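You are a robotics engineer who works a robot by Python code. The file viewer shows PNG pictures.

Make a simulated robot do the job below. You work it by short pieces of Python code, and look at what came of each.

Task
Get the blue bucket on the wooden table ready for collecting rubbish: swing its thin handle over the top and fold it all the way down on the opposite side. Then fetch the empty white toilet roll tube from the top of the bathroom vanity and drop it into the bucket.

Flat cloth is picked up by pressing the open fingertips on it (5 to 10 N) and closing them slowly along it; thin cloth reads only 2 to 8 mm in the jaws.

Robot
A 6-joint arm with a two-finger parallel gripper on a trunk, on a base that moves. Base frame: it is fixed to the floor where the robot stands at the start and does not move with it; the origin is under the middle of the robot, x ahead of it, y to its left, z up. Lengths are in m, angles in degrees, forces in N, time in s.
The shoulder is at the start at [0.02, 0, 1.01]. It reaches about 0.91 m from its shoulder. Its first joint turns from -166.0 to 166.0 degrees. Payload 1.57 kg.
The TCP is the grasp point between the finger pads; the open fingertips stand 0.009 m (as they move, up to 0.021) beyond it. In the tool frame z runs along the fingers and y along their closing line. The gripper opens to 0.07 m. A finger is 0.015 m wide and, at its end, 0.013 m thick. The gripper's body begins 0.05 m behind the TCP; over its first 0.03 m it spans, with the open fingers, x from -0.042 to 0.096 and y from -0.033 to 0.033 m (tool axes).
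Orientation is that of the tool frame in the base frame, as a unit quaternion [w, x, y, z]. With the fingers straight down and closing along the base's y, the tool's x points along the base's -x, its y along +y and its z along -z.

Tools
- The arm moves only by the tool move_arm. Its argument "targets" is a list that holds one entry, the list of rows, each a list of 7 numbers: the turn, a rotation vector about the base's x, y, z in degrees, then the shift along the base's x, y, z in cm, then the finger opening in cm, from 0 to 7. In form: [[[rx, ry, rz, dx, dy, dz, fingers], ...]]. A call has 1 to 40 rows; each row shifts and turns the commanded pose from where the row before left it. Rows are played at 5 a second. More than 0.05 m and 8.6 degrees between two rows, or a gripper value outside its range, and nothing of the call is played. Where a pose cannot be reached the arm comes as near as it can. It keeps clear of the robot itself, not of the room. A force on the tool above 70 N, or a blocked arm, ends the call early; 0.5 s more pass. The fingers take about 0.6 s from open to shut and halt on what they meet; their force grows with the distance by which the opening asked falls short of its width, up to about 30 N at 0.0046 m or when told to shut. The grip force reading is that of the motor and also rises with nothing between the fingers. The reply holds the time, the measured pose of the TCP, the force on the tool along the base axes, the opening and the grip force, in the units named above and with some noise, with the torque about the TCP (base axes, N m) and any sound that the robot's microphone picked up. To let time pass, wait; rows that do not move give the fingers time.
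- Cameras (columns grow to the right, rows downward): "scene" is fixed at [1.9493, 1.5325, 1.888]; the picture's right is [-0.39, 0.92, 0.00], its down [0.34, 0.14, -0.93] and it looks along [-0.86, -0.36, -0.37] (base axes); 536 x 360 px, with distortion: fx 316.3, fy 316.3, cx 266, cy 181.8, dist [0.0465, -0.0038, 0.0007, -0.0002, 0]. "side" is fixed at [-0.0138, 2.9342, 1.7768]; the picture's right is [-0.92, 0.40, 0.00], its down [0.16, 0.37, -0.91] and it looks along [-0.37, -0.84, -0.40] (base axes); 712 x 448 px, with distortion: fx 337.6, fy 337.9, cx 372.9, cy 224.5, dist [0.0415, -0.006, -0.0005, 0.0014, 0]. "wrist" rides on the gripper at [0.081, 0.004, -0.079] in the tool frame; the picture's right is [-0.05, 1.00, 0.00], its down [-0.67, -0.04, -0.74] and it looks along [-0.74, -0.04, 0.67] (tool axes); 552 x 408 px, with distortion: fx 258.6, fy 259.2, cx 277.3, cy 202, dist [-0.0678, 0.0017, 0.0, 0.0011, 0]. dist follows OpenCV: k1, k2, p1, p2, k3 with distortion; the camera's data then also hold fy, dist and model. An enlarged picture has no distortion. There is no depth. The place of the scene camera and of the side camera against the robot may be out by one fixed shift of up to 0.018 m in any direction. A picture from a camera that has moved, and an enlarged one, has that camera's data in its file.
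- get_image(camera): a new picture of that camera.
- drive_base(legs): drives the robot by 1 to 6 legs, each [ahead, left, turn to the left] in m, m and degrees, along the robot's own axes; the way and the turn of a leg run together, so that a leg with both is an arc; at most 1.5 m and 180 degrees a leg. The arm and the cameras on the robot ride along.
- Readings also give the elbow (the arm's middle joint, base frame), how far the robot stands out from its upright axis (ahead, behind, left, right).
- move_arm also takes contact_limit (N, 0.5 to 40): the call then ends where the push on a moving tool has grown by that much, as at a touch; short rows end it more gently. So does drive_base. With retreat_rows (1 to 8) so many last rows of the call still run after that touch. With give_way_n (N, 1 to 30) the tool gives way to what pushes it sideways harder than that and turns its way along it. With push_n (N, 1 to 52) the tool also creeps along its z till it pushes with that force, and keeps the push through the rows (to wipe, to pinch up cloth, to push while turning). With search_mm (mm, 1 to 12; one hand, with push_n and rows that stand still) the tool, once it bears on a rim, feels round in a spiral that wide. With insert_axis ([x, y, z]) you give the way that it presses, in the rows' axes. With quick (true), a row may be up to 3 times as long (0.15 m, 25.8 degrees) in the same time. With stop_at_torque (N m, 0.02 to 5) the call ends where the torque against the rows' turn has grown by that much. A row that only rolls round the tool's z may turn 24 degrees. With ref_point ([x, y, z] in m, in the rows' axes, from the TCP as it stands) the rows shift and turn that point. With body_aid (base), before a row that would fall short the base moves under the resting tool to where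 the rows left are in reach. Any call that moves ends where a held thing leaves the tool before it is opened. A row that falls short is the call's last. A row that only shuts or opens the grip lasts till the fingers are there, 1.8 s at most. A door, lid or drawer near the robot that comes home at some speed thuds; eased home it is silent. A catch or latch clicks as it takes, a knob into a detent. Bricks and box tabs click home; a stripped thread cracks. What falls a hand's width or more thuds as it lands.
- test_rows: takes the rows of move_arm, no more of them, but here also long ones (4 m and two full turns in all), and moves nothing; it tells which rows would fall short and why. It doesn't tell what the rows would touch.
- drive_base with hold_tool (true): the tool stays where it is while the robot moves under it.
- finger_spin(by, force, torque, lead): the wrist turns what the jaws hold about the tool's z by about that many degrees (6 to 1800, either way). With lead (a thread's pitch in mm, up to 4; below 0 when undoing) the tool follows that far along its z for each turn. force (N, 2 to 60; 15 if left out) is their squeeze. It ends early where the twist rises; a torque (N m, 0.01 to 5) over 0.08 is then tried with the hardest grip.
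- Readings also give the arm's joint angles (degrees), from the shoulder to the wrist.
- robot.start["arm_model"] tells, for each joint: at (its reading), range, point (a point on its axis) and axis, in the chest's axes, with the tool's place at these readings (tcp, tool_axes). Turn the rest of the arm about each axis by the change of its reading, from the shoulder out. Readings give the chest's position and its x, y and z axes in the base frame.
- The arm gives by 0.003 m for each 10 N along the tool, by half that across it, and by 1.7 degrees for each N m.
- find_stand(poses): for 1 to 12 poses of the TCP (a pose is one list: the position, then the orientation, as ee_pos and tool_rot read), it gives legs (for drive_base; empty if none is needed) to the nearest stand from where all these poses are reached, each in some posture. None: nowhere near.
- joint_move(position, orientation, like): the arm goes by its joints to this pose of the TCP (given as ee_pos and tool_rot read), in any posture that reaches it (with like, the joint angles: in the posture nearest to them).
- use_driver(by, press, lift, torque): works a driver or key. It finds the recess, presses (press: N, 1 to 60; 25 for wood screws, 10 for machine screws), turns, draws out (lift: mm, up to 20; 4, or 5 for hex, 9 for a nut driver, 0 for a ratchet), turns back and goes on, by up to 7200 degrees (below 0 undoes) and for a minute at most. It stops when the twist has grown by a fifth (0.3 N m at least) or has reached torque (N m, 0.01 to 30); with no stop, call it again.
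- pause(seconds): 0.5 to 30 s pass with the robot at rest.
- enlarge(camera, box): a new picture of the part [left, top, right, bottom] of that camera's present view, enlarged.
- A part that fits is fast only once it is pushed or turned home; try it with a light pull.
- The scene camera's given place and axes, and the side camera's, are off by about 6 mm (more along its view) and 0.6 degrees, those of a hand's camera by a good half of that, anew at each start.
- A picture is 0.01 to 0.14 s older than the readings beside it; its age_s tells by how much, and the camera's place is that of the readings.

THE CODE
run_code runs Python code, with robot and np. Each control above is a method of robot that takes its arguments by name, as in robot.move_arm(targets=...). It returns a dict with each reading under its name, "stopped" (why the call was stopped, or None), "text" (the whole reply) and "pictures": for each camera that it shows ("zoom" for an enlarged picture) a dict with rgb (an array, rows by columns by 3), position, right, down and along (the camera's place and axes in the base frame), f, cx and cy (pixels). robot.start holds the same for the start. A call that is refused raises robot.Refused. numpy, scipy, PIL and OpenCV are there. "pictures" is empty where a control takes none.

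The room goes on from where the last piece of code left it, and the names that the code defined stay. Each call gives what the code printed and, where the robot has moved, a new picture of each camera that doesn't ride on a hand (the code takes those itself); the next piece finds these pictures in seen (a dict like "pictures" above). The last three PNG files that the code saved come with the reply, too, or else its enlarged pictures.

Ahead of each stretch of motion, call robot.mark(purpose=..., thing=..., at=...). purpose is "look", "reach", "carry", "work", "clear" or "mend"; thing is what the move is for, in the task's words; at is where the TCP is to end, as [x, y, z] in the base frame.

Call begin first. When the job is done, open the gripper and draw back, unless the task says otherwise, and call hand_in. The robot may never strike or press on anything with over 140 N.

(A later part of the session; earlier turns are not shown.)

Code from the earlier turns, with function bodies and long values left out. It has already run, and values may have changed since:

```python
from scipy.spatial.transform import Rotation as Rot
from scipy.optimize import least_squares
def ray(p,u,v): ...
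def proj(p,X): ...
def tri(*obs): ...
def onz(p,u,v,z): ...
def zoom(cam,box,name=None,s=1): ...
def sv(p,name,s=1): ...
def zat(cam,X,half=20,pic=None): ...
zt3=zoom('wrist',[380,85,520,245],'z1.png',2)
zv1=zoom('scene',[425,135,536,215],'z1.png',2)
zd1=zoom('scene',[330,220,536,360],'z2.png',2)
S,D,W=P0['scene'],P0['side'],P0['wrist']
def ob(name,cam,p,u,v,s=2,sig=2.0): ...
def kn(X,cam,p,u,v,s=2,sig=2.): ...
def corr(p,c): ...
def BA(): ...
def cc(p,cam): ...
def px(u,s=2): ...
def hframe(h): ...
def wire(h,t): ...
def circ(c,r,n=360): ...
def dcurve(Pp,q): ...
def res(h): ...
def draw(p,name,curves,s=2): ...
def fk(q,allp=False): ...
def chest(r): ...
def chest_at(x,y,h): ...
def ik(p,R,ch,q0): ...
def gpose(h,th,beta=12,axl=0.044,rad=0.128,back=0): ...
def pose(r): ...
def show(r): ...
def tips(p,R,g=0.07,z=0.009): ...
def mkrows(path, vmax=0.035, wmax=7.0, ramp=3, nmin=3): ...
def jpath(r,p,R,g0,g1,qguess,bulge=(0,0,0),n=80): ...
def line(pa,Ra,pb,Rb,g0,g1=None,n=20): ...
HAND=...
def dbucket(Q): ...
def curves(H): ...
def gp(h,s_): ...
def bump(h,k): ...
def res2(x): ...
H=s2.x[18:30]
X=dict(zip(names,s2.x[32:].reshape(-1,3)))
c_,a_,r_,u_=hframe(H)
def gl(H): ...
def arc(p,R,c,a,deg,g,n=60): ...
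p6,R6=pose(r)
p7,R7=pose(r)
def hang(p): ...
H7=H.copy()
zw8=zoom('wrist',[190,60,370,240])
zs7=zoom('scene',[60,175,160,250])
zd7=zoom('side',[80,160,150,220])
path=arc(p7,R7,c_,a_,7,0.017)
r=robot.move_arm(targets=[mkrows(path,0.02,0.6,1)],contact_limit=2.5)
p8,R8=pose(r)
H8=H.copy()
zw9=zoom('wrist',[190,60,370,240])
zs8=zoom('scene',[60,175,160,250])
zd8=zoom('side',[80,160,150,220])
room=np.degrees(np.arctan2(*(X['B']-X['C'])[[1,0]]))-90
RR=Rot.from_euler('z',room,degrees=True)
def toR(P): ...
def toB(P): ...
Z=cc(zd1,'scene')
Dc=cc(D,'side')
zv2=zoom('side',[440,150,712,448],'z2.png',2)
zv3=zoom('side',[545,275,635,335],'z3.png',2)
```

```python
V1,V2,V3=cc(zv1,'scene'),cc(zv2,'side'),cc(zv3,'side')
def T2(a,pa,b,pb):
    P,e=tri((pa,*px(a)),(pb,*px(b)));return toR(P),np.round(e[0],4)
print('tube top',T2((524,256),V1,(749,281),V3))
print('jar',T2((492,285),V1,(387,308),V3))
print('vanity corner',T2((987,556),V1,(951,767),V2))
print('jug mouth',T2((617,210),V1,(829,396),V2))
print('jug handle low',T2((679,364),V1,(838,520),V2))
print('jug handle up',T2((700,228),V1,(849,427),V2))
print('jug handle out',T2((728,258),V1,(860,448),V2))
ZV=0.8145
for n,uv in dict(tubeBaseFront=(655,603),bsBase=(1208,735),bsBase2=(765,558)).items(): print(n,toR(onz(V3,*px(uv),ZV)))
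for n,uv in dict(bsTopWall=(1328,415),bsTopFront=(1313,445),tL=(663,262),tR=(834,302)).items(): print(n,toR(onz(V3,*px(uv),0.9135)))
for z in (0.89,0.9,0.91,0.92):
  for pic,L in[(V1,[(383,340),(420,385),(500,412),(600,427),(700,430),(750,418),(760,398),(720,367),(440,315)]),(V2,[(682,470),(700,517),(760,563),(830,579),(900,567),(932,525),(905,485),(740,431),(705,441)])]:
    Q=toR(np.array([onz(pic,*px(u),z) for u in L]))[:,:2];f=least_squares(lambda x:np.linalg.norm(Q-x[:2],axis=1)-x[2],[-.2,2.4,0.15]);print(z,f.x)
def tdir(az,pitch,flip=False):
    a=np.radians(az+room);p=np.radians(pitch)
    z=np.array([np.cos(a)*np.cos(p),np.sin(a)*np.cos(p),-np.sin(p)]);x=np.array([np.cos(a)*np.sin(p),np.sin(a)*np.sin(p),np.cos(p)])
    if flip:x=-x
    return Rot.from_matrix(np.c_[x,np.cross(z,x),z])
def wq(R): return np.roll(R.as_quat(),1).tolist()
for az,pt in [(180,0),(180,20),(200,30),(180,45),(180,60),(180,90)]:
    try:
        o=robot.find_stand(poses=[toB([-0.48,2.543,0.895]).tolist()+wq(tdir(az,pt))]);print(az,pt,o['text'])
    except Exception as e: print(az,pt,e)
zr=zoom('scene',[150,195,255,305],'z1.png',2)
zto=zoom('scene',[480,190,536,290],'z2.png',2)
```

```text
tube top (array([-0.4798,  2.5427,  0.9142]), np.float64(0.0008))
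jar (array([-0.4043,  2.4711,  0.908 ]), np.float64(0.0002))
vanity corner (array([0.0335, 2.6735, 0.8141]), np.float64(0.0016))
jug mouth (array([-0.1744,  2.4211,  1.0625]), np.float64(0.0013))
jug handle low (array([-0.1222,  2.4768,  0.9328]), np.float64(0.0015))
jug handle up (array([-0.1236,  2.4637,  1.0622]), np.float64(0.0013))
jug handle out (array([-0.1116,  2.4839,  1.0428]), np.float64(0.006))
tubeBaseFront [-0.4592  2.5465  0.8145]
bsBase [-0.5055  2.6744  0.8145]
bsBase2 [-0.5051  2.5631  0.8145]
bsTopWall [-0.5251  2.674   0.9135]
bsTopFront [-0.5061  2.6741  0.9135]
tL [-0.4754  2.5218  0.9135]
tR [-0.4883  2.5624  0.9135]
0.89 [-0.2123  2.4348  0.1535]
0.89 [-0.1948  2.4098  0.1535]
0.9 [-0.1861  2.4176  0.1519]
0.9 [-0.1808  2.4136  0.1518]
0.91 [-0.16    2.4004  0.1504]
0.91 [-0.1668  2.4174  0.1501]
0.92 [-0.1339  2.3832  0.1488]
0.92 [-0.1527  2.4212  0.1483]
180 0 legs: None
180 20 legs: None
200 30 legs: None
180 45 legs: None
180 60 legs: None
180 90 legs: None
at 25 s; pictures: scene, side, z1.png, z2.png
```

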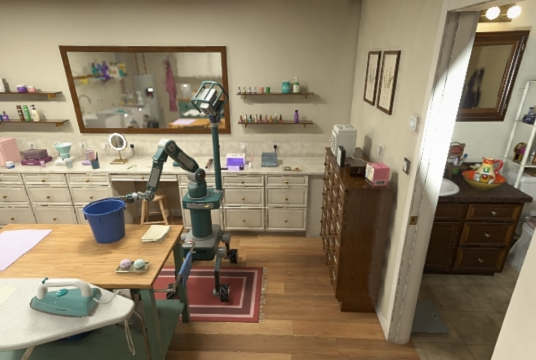

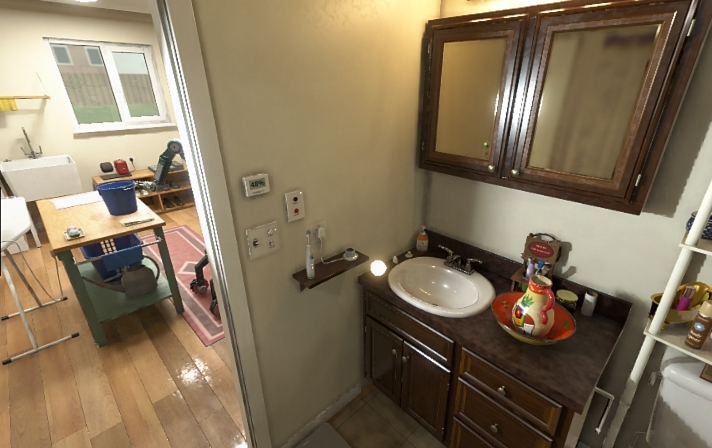

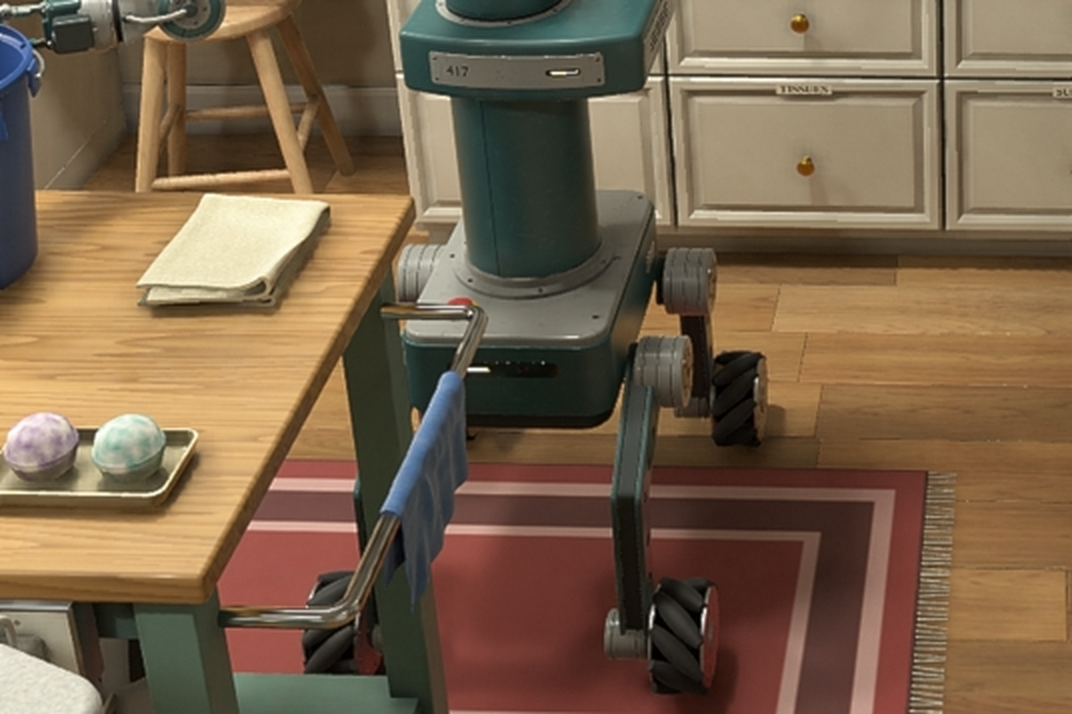

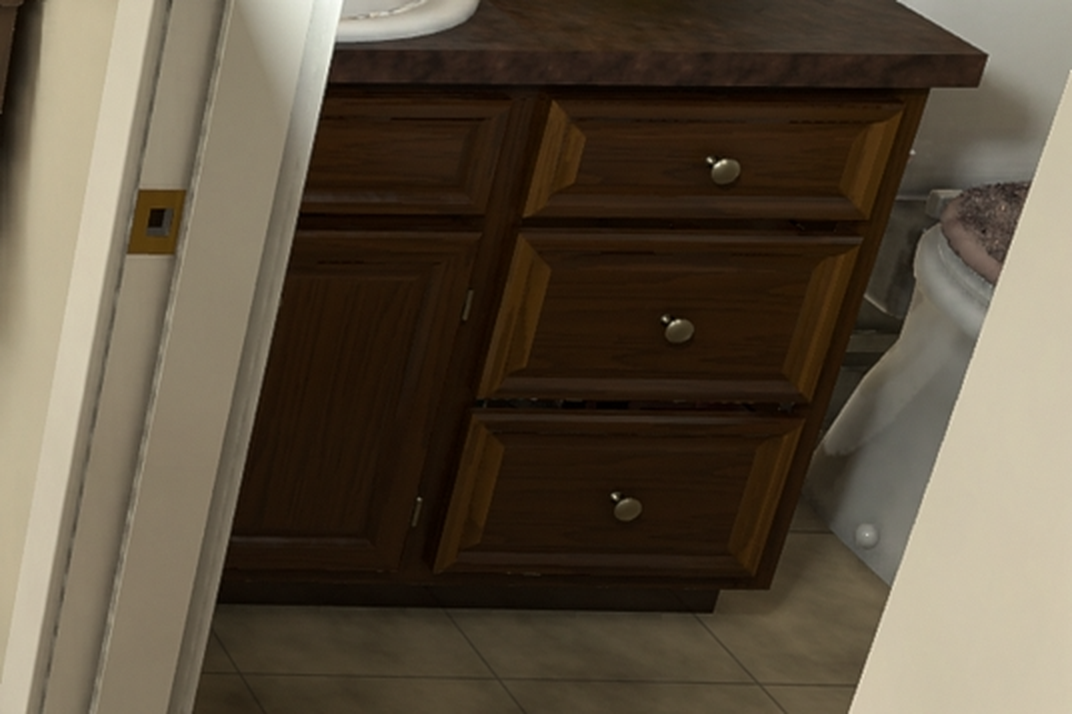

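```python
def base(r): x,y,h=r['robot x, y, heading'];return np.array([x,y,0]),h
b,h=base(r)
ptv=b+Rot.from_euler('z',h,degrees=True).apply([0.33,0,1.17]);Rtv=tdir(h-room,80,True)
pb=p8+R8.apply([0.006,0,-0.04])
def jpath2(r,pa,Ra,p,R,g0,g1,qguess,bulge=(0,0,0)):
    qa,e=ik(pa,Ra,chest(r),r['joint angles']);rr=dict(r);rr['joint angles']=qa;rr['ee_pos']=pa;rr['tool_rot']=wq(Ra)
    return jpath(rr,p,R,g0,g1,qguess,bulge)
path=line(p8,R8,pb,R8,0.032,0.036)+jpath2(r,pb,R8,ptv,Rtv,0.036,0.062,[0,0,0,100,0,70,0],bulge=(-0.02,0,0))[1:]
q_=r['joint angles']
for a in path[::8]+[path[-1]]:
    q_,e=ik(a[0],a[1],chest(r),q_);print(a[0],round(dbucket(a[0]+a[1].apply(HAND)),3),np.round(q_),round(e,1))
rows=[[0,0,0,0,0,0,3.2]]+mkrows(path,0.03,7.5);print(len(rows));print(robot.test_rows(targets=[rows])['text'])
```

```text
[ 0.6054 -0.1143  0.9933] -0.003 [  34.   32.    0.  121. -145.   68.   78.] 0.0
[ 0.5918 -0.1041  0.993 ] 0.007 [  33.   31.    0.  124. -144.   70.   78.] 0.0
[ 0.5781 -0.0939  0.9928] 0.018 [  32.   30.    0.  127. -143.   72.   79.] 0.0
[ 0.5627 -0.0917  1.0181] 0.034 [  29.   26.    0.  127. -134.   72.   74.] 0.0
[ 0.5397 -0.0886  1.0515] 0.058 [  26.   21.    0.  127. -120.   72.   66.] 0.0
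[ 0.5118 -0.078   1.0755] 0.088 [  23.   15.    0.  126. -105.   72.   59.] 0.0
[ 0.4821 -0.0595  1.0908] 0.122 [ 20.  10.   0. 126. -91.  72.  51.] 0.0
[ 0.4535 -0.0325  1.0994] 0.157 [ 17.   4.   0. 126. -76.  73.  43.] 0.0
[0.4278 0.0029 1.1045] 0.195 [ 13.  -2.   0. 125. -61.  73.  35.] 0.0
[0.406  0.0466 1.1097] 0.235 [ 10.  -7.   0. 124. -47.  73.  26.] 0.0
[0.3876 0.0972 1.1189] 0.261 [  6. -11.   0. 122. -32.  73.  18.] 0.0
[0.3709 0.1526 1.1355] 0.295 [  3. -15.   0. 120. -18.  73.  10.] 0.0
[0.3526 0.2093 1.1617] 0.341 [  1. -19.   0. 117.  -4.  73.   2.] 0.0
[0.3474 0.2233 1.17  ] 0.354 [  0. -20.   0. 117.  -0.  73.  -0.] 0.0
21
every row is in reach
at 25 s; pictures: scene, side
```

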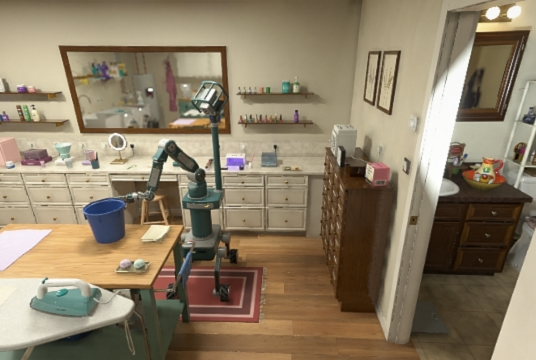

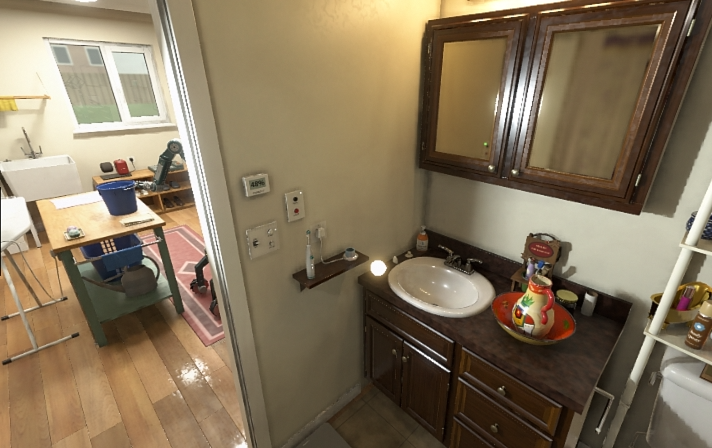

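```python
ptv=b+Rot.from_euler('z',h,degrees=True).apply([0.38,0,1.17])
path=line(p8,R8,pb,R8,0.032,0.032)+jpath2(r,pb,R8,ptv,Rtv,0.032,0.062,[0,0,0,100,0,70,0],bulge=(-0.02,0,0))[1:]
rows=[[0,0,0,0,0,0,3.2]]+mkrows(path,0.03,7.5,4)
robot.mark(purpose='clear',thing="blue bucket's handle",at=ptv.tolist())
r=robot.move_arm(targets=[rows]);show(r);r9=r
w9=robot.get_image(camera='wrist')['pictures']['wrist'];sv(w9,'z1.png',2)
zw10=zat('wrist',c_,110,pic=w9);draw(cc(zw10,'wrist'),'z2.png',curves(H8))
zd9=zoom('side',[85,172,145,222]);draw(cc(zd9,'side'),'z3.png',curves(H8))
```

```text
clock: 30.5
ee_pos: [0.3939, 0.241, 1.1682]
tool_rot: [0.084, -0.177, 0.981, 0.015]
contact_force: [-0.3, 0.7, 0.0]
ft_torque: [0.0, 0.01, 0.03]
gripper_width: 0.0618
grasp_force: 0.1
joint angles: [0.3, -9.4, 0.0, 108.8, 0.1, 71.3, 0.2]
elbow: [0.0387, 0.1044, 1.3729]
joints allow a turn about the tool's z of: [170.0, -170.0]
robot x, y, heading: [0.0393, 0.105, 21.0]
stands out: [0.409, 0.373, 0.331, 0.326]
chest position: [0.0326, 0.1056, 1.0112]
chest axes: [[0.9338, 0.3576, 0.0092], [-0.3576, 0.9339, -0.0007], [-0.0088, -0.0026, 1.0]]
at 30 s; pictures: scene, side, z1.png, z2.png, z3.png
```

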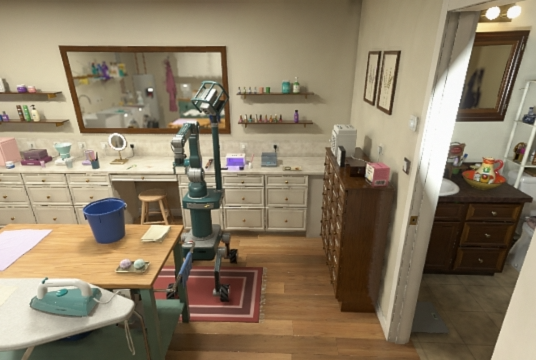

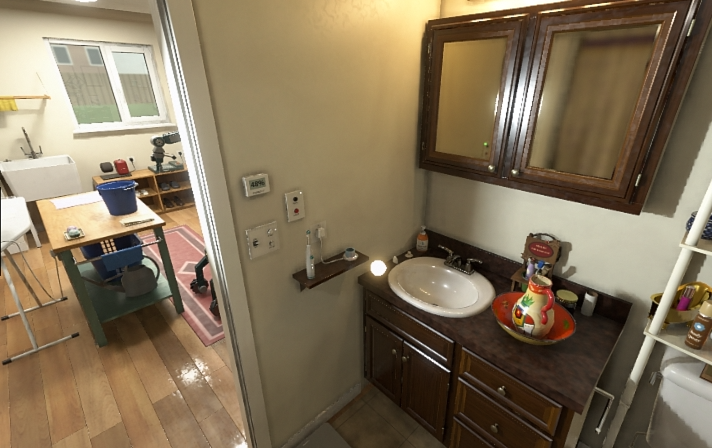

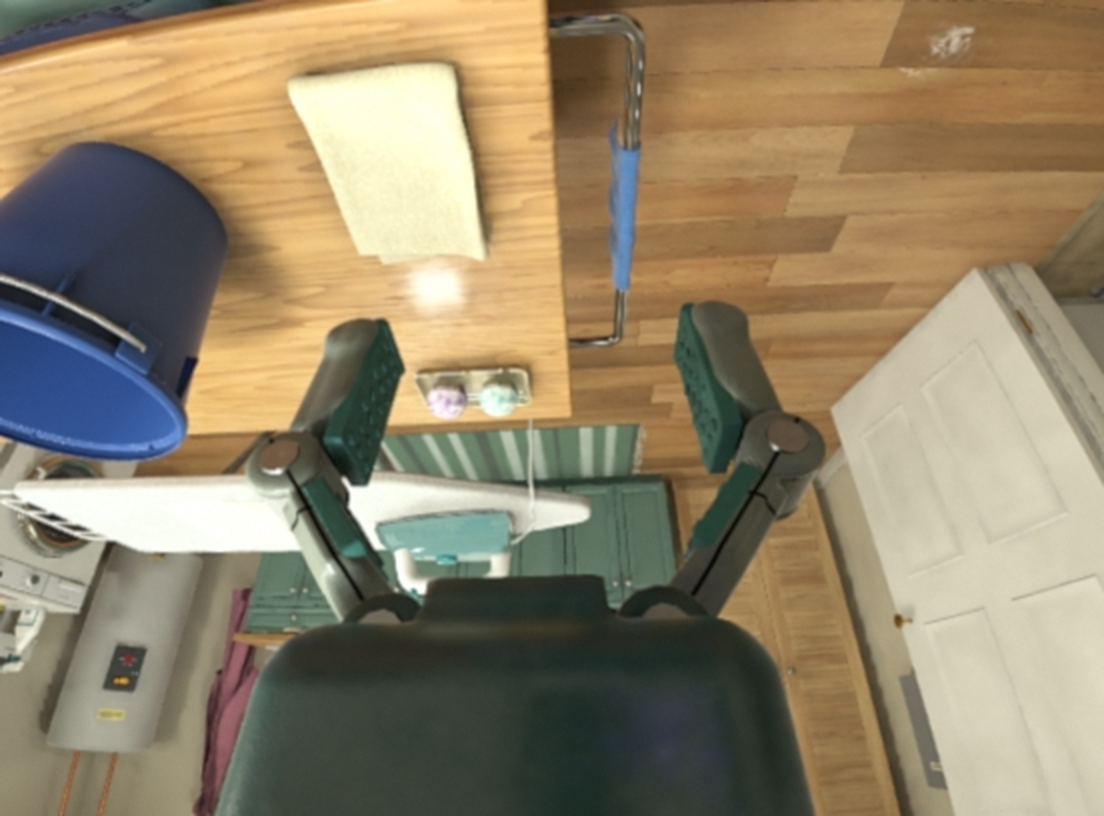

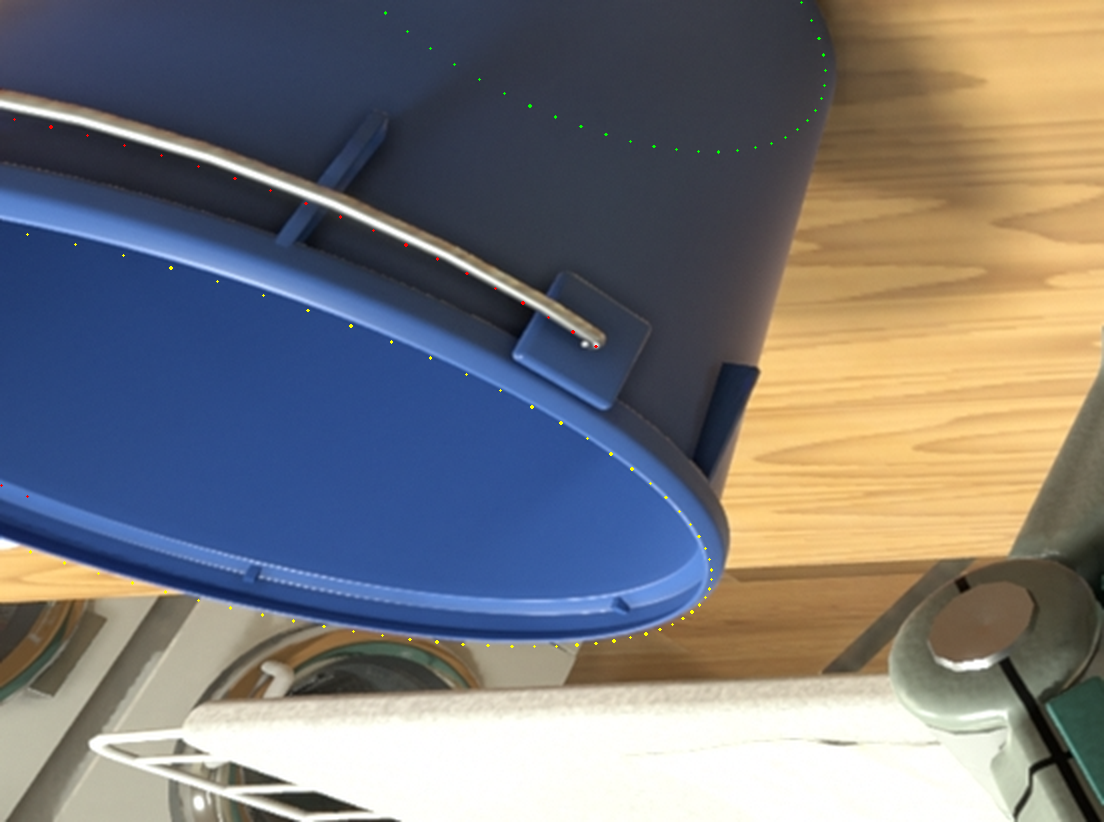

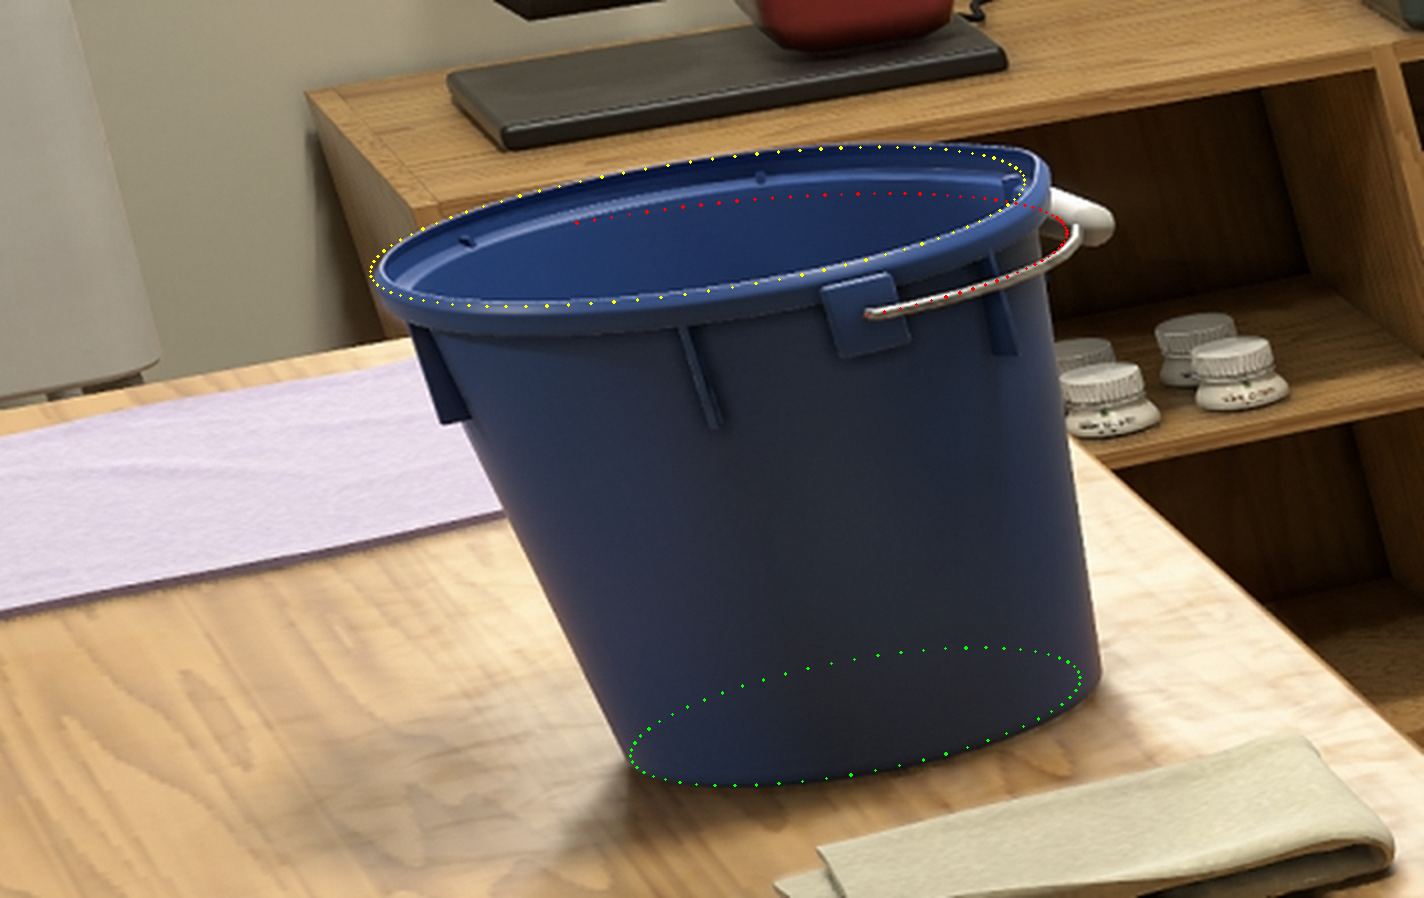

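```python
W9=cc(w9,'wrist')
for uv in [(976,268),(1008,264),(1032,266),(830,411)]: print(toR(onz(W9,*px(uv),0.003)))
print('bar',toR(onz(W9,*px((645,40)),0.70)),'board nose',toR(onz(W9,*px((590,510)),0.88)))
def rpose(r): b,h=base(r);P=toR(b);return np.array([P[0],P[1],(h-room)])
def Vm(th):
    if abs(th)<1e-6: return np.eye(2)
    return np.array([[np.sin(th),-(1-np.cos(th))],[1-np.cos(th),np.sin(th)]])/th
def R2(d): t=np.radians(d);return np.array([[np.cos(t),-np.sin(t)],[np.sin(t),np.cos(t)]])
def leg(a,b):
    d=(b[2]-a[2]+180)%360-180
    v=np.linalg.solve(Vm(np.radians(d)),R2(a[2]).T@(np.array(b[:2])-a[:2]));return [float(v[0]),float(v[1]),float(d)]
def legs(a,ws):
    out=[];a=np.array(a,float)
    for w in ws: out.append(leg(a,w));a=np.array(w,float)
    return out
def sim(a,L,n=30):
    out=[];a=np.array(a,float)
    for l in L:
        for s_ in np.linspace(0,1,n): out.append(np.r_[a[:2]+R2(a[2])@Vm(np.radians(l[2]*s_))@np.array(l[:2])*s_,a[2]+l[2]*s_])
        a=out[-1]
    return np.array(out)
def rect(x0,x1,y0,y1,d=0.015):
    xs=np.linspace(x0,x1,int((x1-x0)/d)+2);ys=np.linspace(y0,y1,int((y1-y0)/d)+2)
    return np.array([[x,y] for x in xs for y in(y0,y1)]+[[x,y] for x in(x0,x1) for y in ys])
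FOOT=rect(-.373,.373,-.331,.331)
BOX=dict(table=(0.5,1.096,-1.11,0.084),bar=(0.54,1.06,0,0.17),board=(1.15,1.65,-1.2,0.2),chest=(-0.6,0.43,1.16,1.5),wallL=(-1,0.70,1.485,1.64),wallR=(1.55,3,1.42,1.64),scale=(0.29,0.60,1.64,1.96),van=(-0.53,0.035,1.64,2.675))
def clear(poses,foot=None):
    foot=FOOT if foot is None else foot
    Q=np.concatenate([p[:2]+foot@R2(p[2]).T for p in poses]);o={}
    for k,(x0,x1,y0,y1) in BOX.items():
        dx=np.maximum(x0-Q[:,0],Q[:,0]-x1);dy=np.maximum(y0-Q[:,1],Q[:,1]-y1)
        o[k]=round(float(np.where((dx>0)&(dy>0),np.hypot(dx,dy),np.maximum(dx,dy)).min()),3)
    return o
a0=rpose(r);print(a0)
for ws in ([[0.08,0.60,0],[0.70,0.72,20],[1.13,0.95,90]],[[0.06,0.5,8],[0.62,0.70,25],[1.13,0.95,90]],[[0.07,0.52,10],[0.66,0.68,18],[1.13,0.97,90]]):
    L=legs(a0,ws);print(np.round(L,2),clear(sim(a0,L)))
```

```text
[1.5975 1.4379 0.003 ]
[1.5832 1.5436 0.003 ]
[1.5951 1.6397 0.003 ]
[2.498  1.2794 0.003 ]
bar [0.5834 0.1727 0.7   ] board nose [1.3048 0.106  0.88  ]
[0.0743 0.0839 0.0024]
[[ 0.01  0.52 -0.  ]
 [ 0.63  0.01 20.  ]
 [ 0.46 -0.23 70.  ]] {'table': 0.049, 'bar': 0.065, 'board': 0.116, 'chest': 0.173, 'wallL': 0.19, 'wallR': 0.132, 'scale': 0.374, 'van': 0.709}
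[[ 0.01  0.42  8.  ]
 [ 0.6   0.03 17.  ]
 [ 0.51 -0.31 65.  ]] {'table': 0.026, 'bar': 0.04, 'board': 0.114, 'chest': 0.166, 'wallL': 0.19, 'wallR': 0.132, 'scale': 0.374, 'van': 0.768}
[[ 0.03  0.44 10.  ]
 [ 0.61  0.01  8.  ]
 [ 0.55 -0.22 72.  ]] {'table': 0.012, 'bar': 0.035, 'board': 0.11, 'chest': 0.197, 'wallL': 0.173, 'wallR': 0.118, 'scale': 0.358, 'van': 0.769}
at 30 s; pictures: none, as the robot has not moved
```

```python
BOX['wallR']=(1.583,3,1.43,1.64)
TUBE=np.array([-0.480,2.5427,0.9140])
L=legs(a0,[[0.06,0.60,0],[0.68,0.73,20],[1.14,0.97,90]]);print(clear(sim(a0,L)))
robot.mark(purpose='reach',thing='empty white toilet roll tube',at=toB(TUBE+[0,0,-0.018]).tolist())
r=robot.drive_base(legs=L);show(r);print(rpose(r))
w10=robot.get_image(camera='wrist')['pictures']['wrist'];sv(w10,'z1.png',2)
```

```text
{'table': 0.053, 'bar': 0.073, 'board': 0.126, 'chest': 0.158, 'wallL': 0.179, 'wallR': 0.142, 'scale': 0.363, 'van': 0.708}
clock: 39.9
ee_pos: [0.5822, 1.6769, 1.1671]
tool_rot: [-0.049, 0.822, -0.563, -0.071]
contact_force: [0.7, -0.4, -0.6]
ft_torque: [-0.03, 0.0, 0.01]
gripper_width: 0.0618
grasp_force: 0.1
joint angles: [0.3, -11.2, 0.0, 109.8, 0.0, 71.6, 0.2]
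elbow: [0.7283, 1.3109, 1.373]
robot x, y, heading: [0.7235, 1.3199, 111.5]
stands out: [0.411, 0.369, 0.336, 0.315]
chest position: [0.7207, 1.3238, 1.0093]
chest axes: [[-0.3716, 0.9284, -0.0006], [-0.9284, -0.3716, -0.0005], [-0.0007, 0.0004, 1.0]]
cut short: leg 3
[ 1.1484  0.973  90.5024]
at 40 s; pictures: scene, side, z1.png
```

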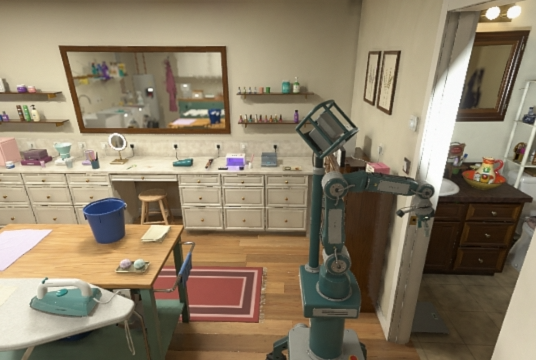

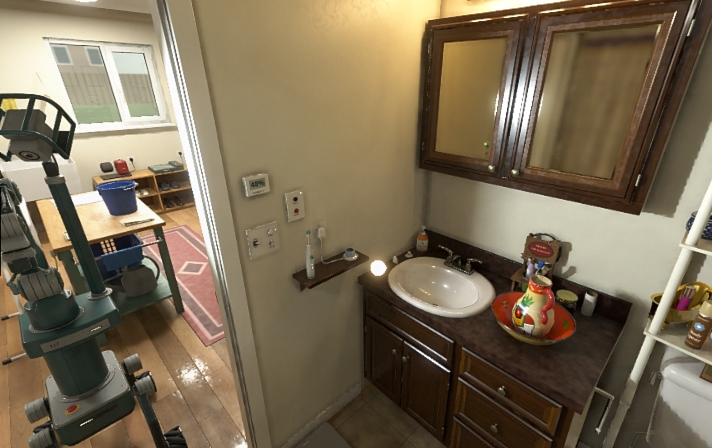

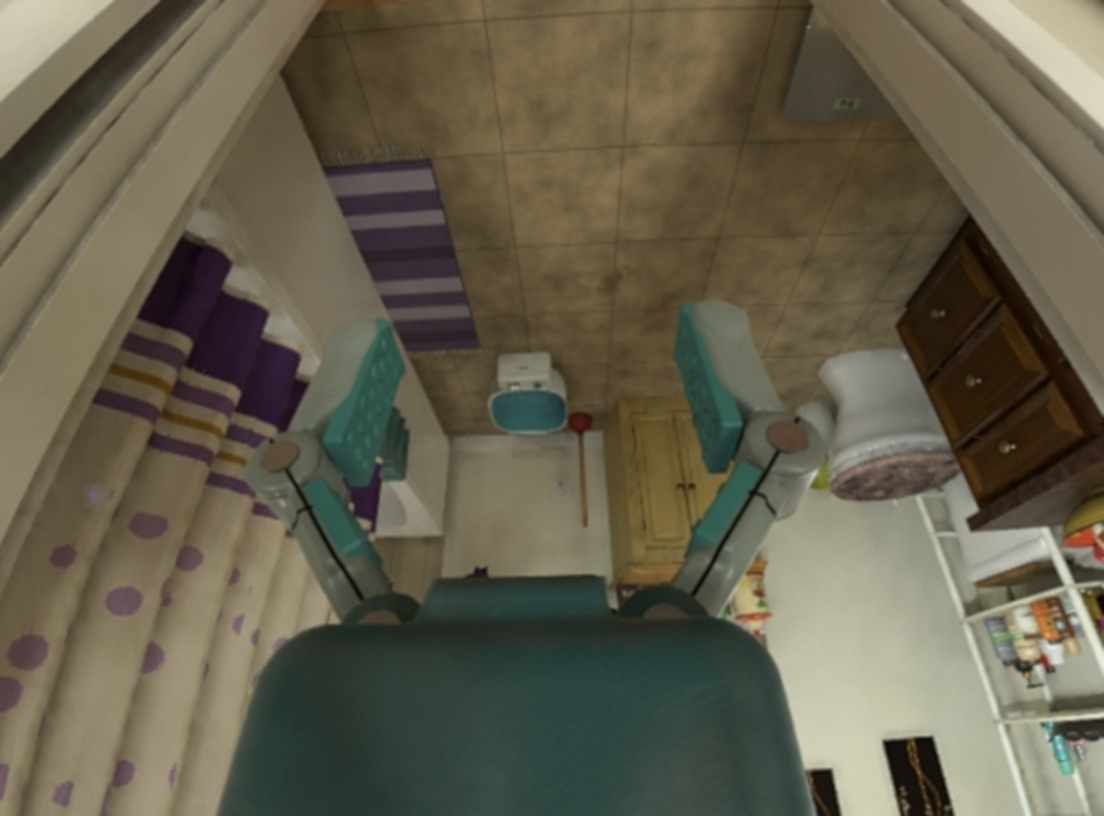

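```python
W10=cc(w10,'wrist')
for n,uv in dict(mat1=(431,158),mat2=(481,347),mat3=(405,352),tub=(449,436),tub2=(282,72),bin1=(498,354),bin2=(551,353),cab=(618,399),scale=(783,120),van=(897,325),toil=(818,372),toil2=(850,351),wall=(600,432)).items(): print(n,toR(onz(W10,*px(uv),0.0)))
zw11=zoom('wrist',[370,150,510,275],'z1.png',2)
for az,pt in [(180,20),(188,35),(180,45),(180,60)]:
    o=robot.find_stand(poses=[toB([-0.474,2.543,0.897]).tolist()+wq(tdir(az,pt,True))]);print(az,pt,o['text'])
    if o.get('legs'): print(sim(rpose(r),o['legs'])[-1])
zr2=zoom('side',[0,290,230,448],'z2.png',2)
```

```text
mat1 [1.4725 2.0164 0.    ]
mat2 [1.475 2.793 0.   ]
mat3 [1.7714 2.8009 0.    ]
tub [1.7525 3.4731 0.    ]
tub2 [1.7575 1.7748 0.    ]
bin1 [1.417  2.8406 0.    ]
bin2 [1.2127 2.8494 0.    ]
cab [0.9372 3.1983 0.    ]
scale [0.5943 1.9628 0.    ]
van [-0.0871  2.7634  0.    ]
toil [0.1074 3.0521 0.    ]
toil2 [0.0295 2.9145 0.    ]
wall [1.01   3.4912 0.    ]
180 20 legs: None
188 35 legs: None
180 45 legs: None
180 60 legs: None
at 40 s; pictures: scene, side, z1.png, z2.png
```

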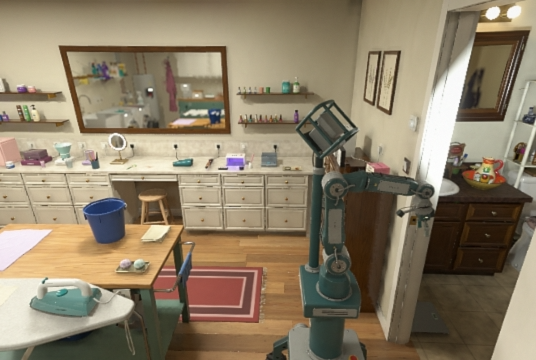

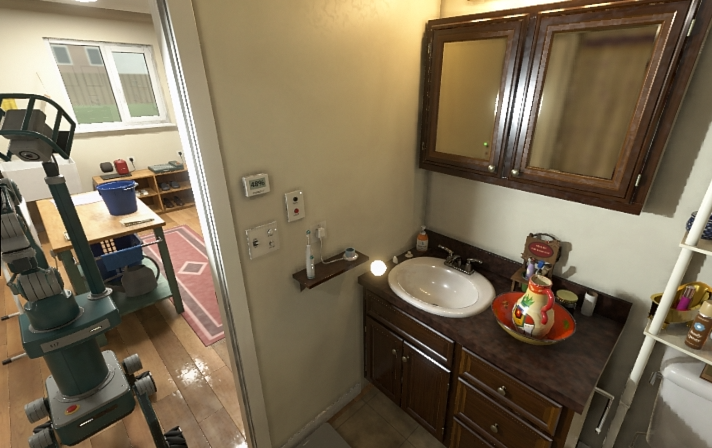

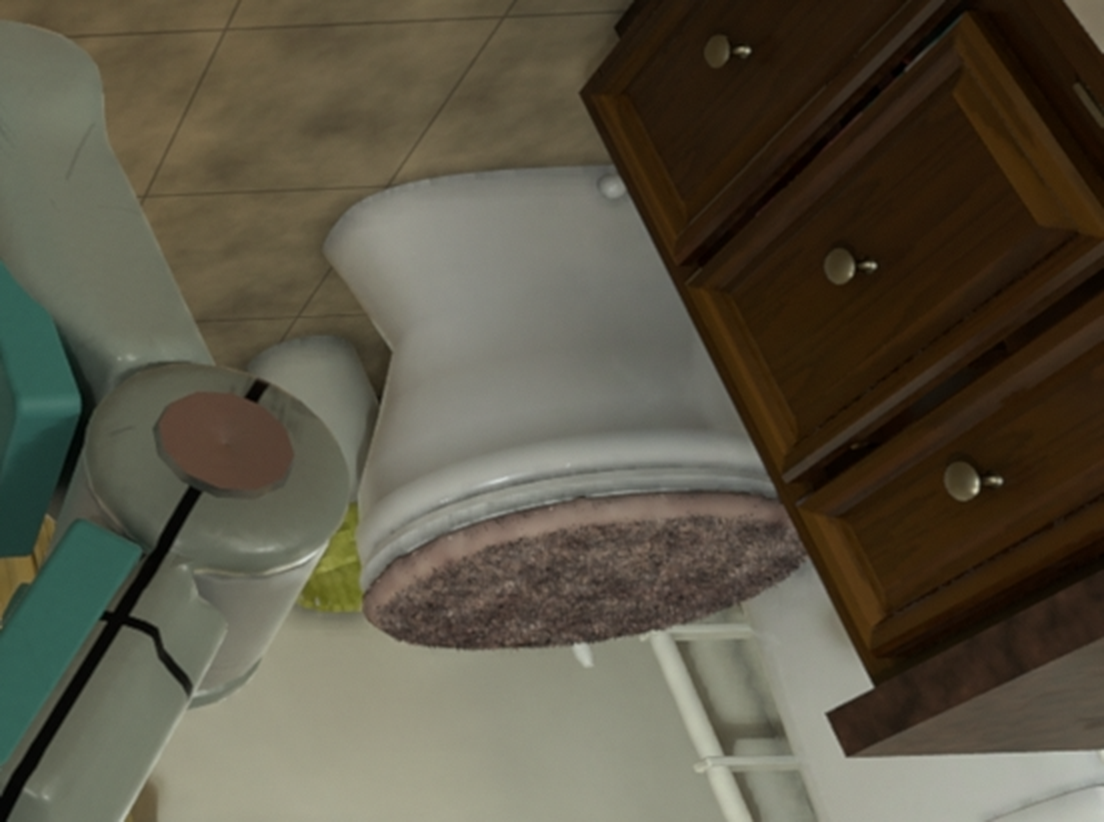

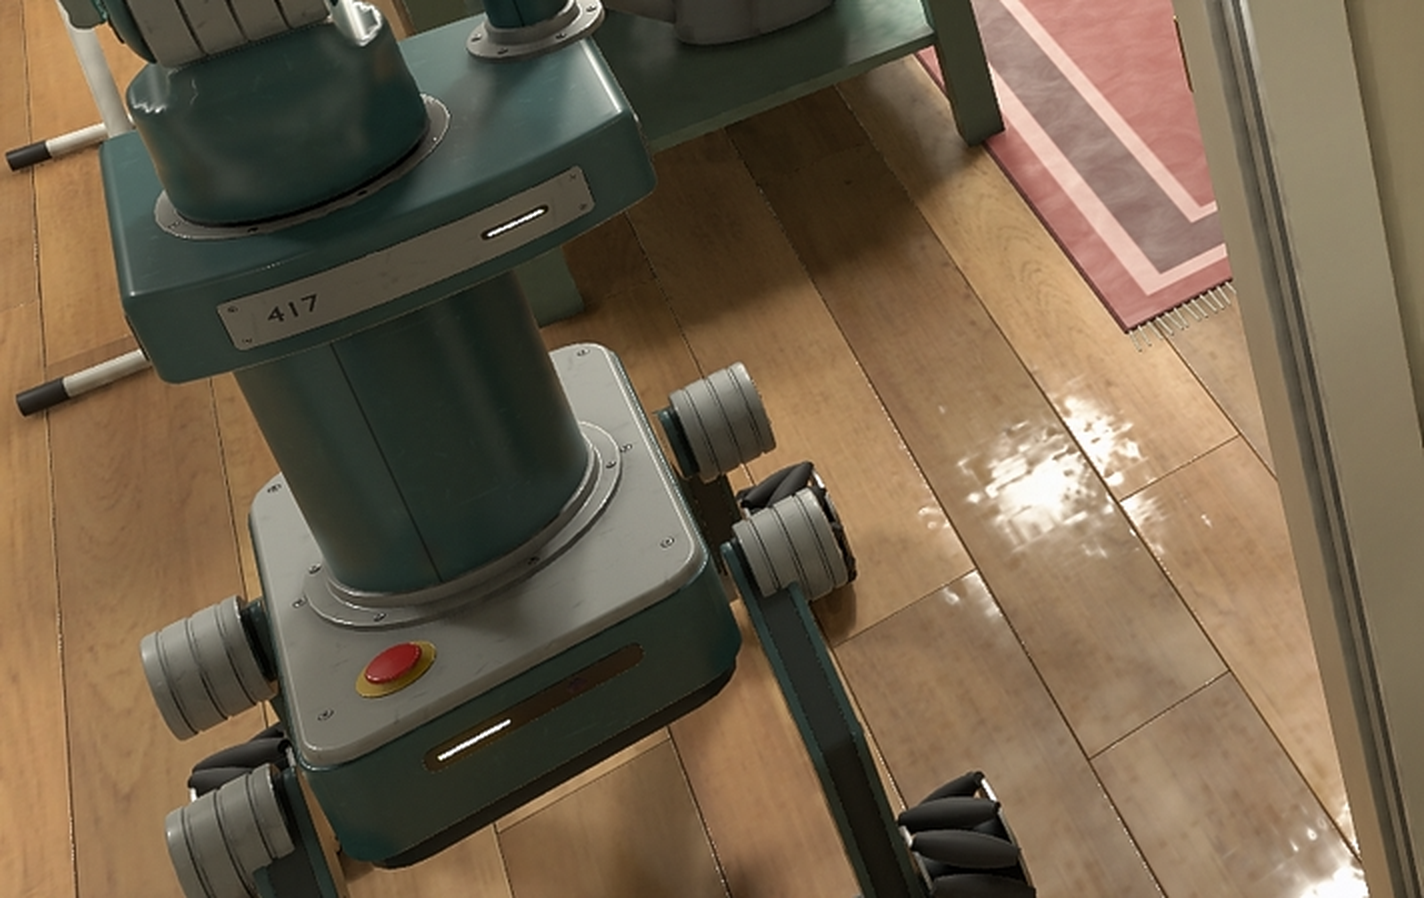

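```python
Z=cc(zw11,'wrist');ZT=cc(zto,'scene')
print('knob3',T2((718,51),Z,(628,508),ZT),'knob2',T2((840,266),Z,(680,330),ZT),'knob1',T2((961,481),Z,(725,171),ZT))
print('van low corner',T2((581,93),Z,(768,588),ZT),'top corner',T2((848,755),Z,(988,55),ZT),'bolt',T2((612,186),Z,(866,536),ZT))
print('drawer corner',T2((872,652),Z,(905,103),ZT))
print('pedestal',np.array([toR(onz(Z,*px(u),0))[:2] for u in [(600,167),(500,170),(420,179),(370,196),(340,218),(324,248)]]))
for z in (0.40,0.43,0.46):
    print('lid',z,np.array([toR(onz(Z,*px(u),z))[:2] for u in [(760,505),(650,500),(540,512),(440,545),(385,580),(364,610),(400,640),(500,648),(650,630)]]).T)
a1=rpose(r)
def toRob(P,a): Q=toR(P);return np.r_[R2(a[2]).T@(Q[:2]-a[:2]),Q[2]]
# robot parts: same point seen by scene (earlier stand) and side (now)
def camRob(p,a):
    q=dict(p);q['position']=toRob(p['position'],a);Rz=Rot.from_euler('z',-(a[2]+room),degrees=True)
    for k in('right','down','along'): q[k]=Rz.apply(p[k])
    return q
Ra,Rb=camRob(cc(zr,'scene'),a0),camRob(cc(zr2,'side'),a1)
for n,u,v in [('estop',(461,302),(393,660)),('screwFL',(596,316),(668,541)),('screwRL',(640,198),(583,352)),('hipFL',(688,372),(832,538)),('hipRL',(714,281),(760,406)),('knee',(627,487),(835,758)),('plat',(647,38),(640,115))]:
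    print(n,tri((Ra,*px(u)),(Rb,*px(v))))
for n,u in [('wheel in',(652,636)),('wheel out',(716,632)),('motor in',(606,634))]: print(n,onz(Ra,*px(u),0.08))
```

```text
knob3 (array([0.0735, 2.4063, 0.2532]), np.float64(0.0023)) knob2 (array([0.0737, 2.4064, 0.4911]), np.float64(0.0015)) knob1 (array([0.0774, 2.4027, 0.6921]), np.float64(0.0008))
van low corner (array([0.031 , 2.6261, 0.1135]), np.float64(0.0034)) top corner (array([0.0572, 2.6549, 0.8234]), np.float64(0.0009)) bolt (array([-0.1528,  2.874 ,  0.0575]), np.float64(0.0034))
drawer corner (array([0.0406, 2.5994, 0.7555]), np.float64(0.0013))
pedestal [[-0.184   2.917 ]
 [-0.0598  2.9142]
 [ 0.0338  2.9258]
 [ 0.083   2.9576]
 [ 0.103   3.0034]
 [ 0.0977  3.0713]]
lid 0.4 [[-0.3012 -0.1586 -0.0416  0.0381  0.0619  0.0479 -0.0501 -0.2111 -0.3941]
 [ 3.0697  3.0444  3.0669  3.154   3.2603  3.3627  3.4815  3.5273  3.4751]]
lid 0.43 [[-0.2492 -0.1117  0.001   0.0779  0.1008  0.0873 -0.0071 -0.1623 -0.3387]
 [ 3.0044  2.98    3.0018  3.0857  3.1882  3.2868  3.4013  3.4454  3.3952]]
lid 0.46 [[-0.1971 -0.0648  0.0437  0.1176  0.1397  0.1267  0.0358 -0.1135 -0.2832]
 [ 2.9392  2.9157  2.9366  3.0174  3.116   3.2109  3.3211  3.3636  3.3152]]
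estop (array([ 0.1436, -0.06  ,  0.4799]), [0.00511058630806153, 0.005110586308061643])
screwFL (array([0.1576, 0.1113, 0.473 ]), [0.0036113783011029995, 0.003611378301102739])
screwRL (array([-0.1611,  0.1082,  0.4567]), [0.0022130612862995337, 0.00221306128629937])
hipFL (array([0.1305, 0.2142, 0.3734]), [0.004801549219011925, 0.004801549219011663])
hipRL (array([-0.1022,  0.2129,  0.3606]), [0.004249852577089318, 0.004249852577088963])
knee (array([0.2988, 0.1599, 0.3185]), [0.012050739538938237, 0.012050739538938333])
plat (array([0.1125, 0.1898, 0.828 ]), [0.00463180720527245, 0.004631807205272277])
wheel in [0.2653 0.1754 0.08  ]
wheel out [0.2559 0.2544 0.08  ]
motor in [0.2633 0.1172 0.08  ]
at 40 s; pictures: none, as the robot has not moved
```

```python
r10=r;p10,R10=pose(r)
zg4=zat('scene',p10+[0,0,0.03],28,pic=cc(S,'scene'));draw(cc(zg4,'scene'),'z1.png',[(tips(p10,R10,0.063,0.012),'red')])
zv4=zoom('side',[470,360,610,448],'z2.png',2)
zw12=zoom('wrist',[280,0,500,170],'z3.png',2)
```

```text
at 40 s; pictures: z1.png, z2.png, z3.png
```

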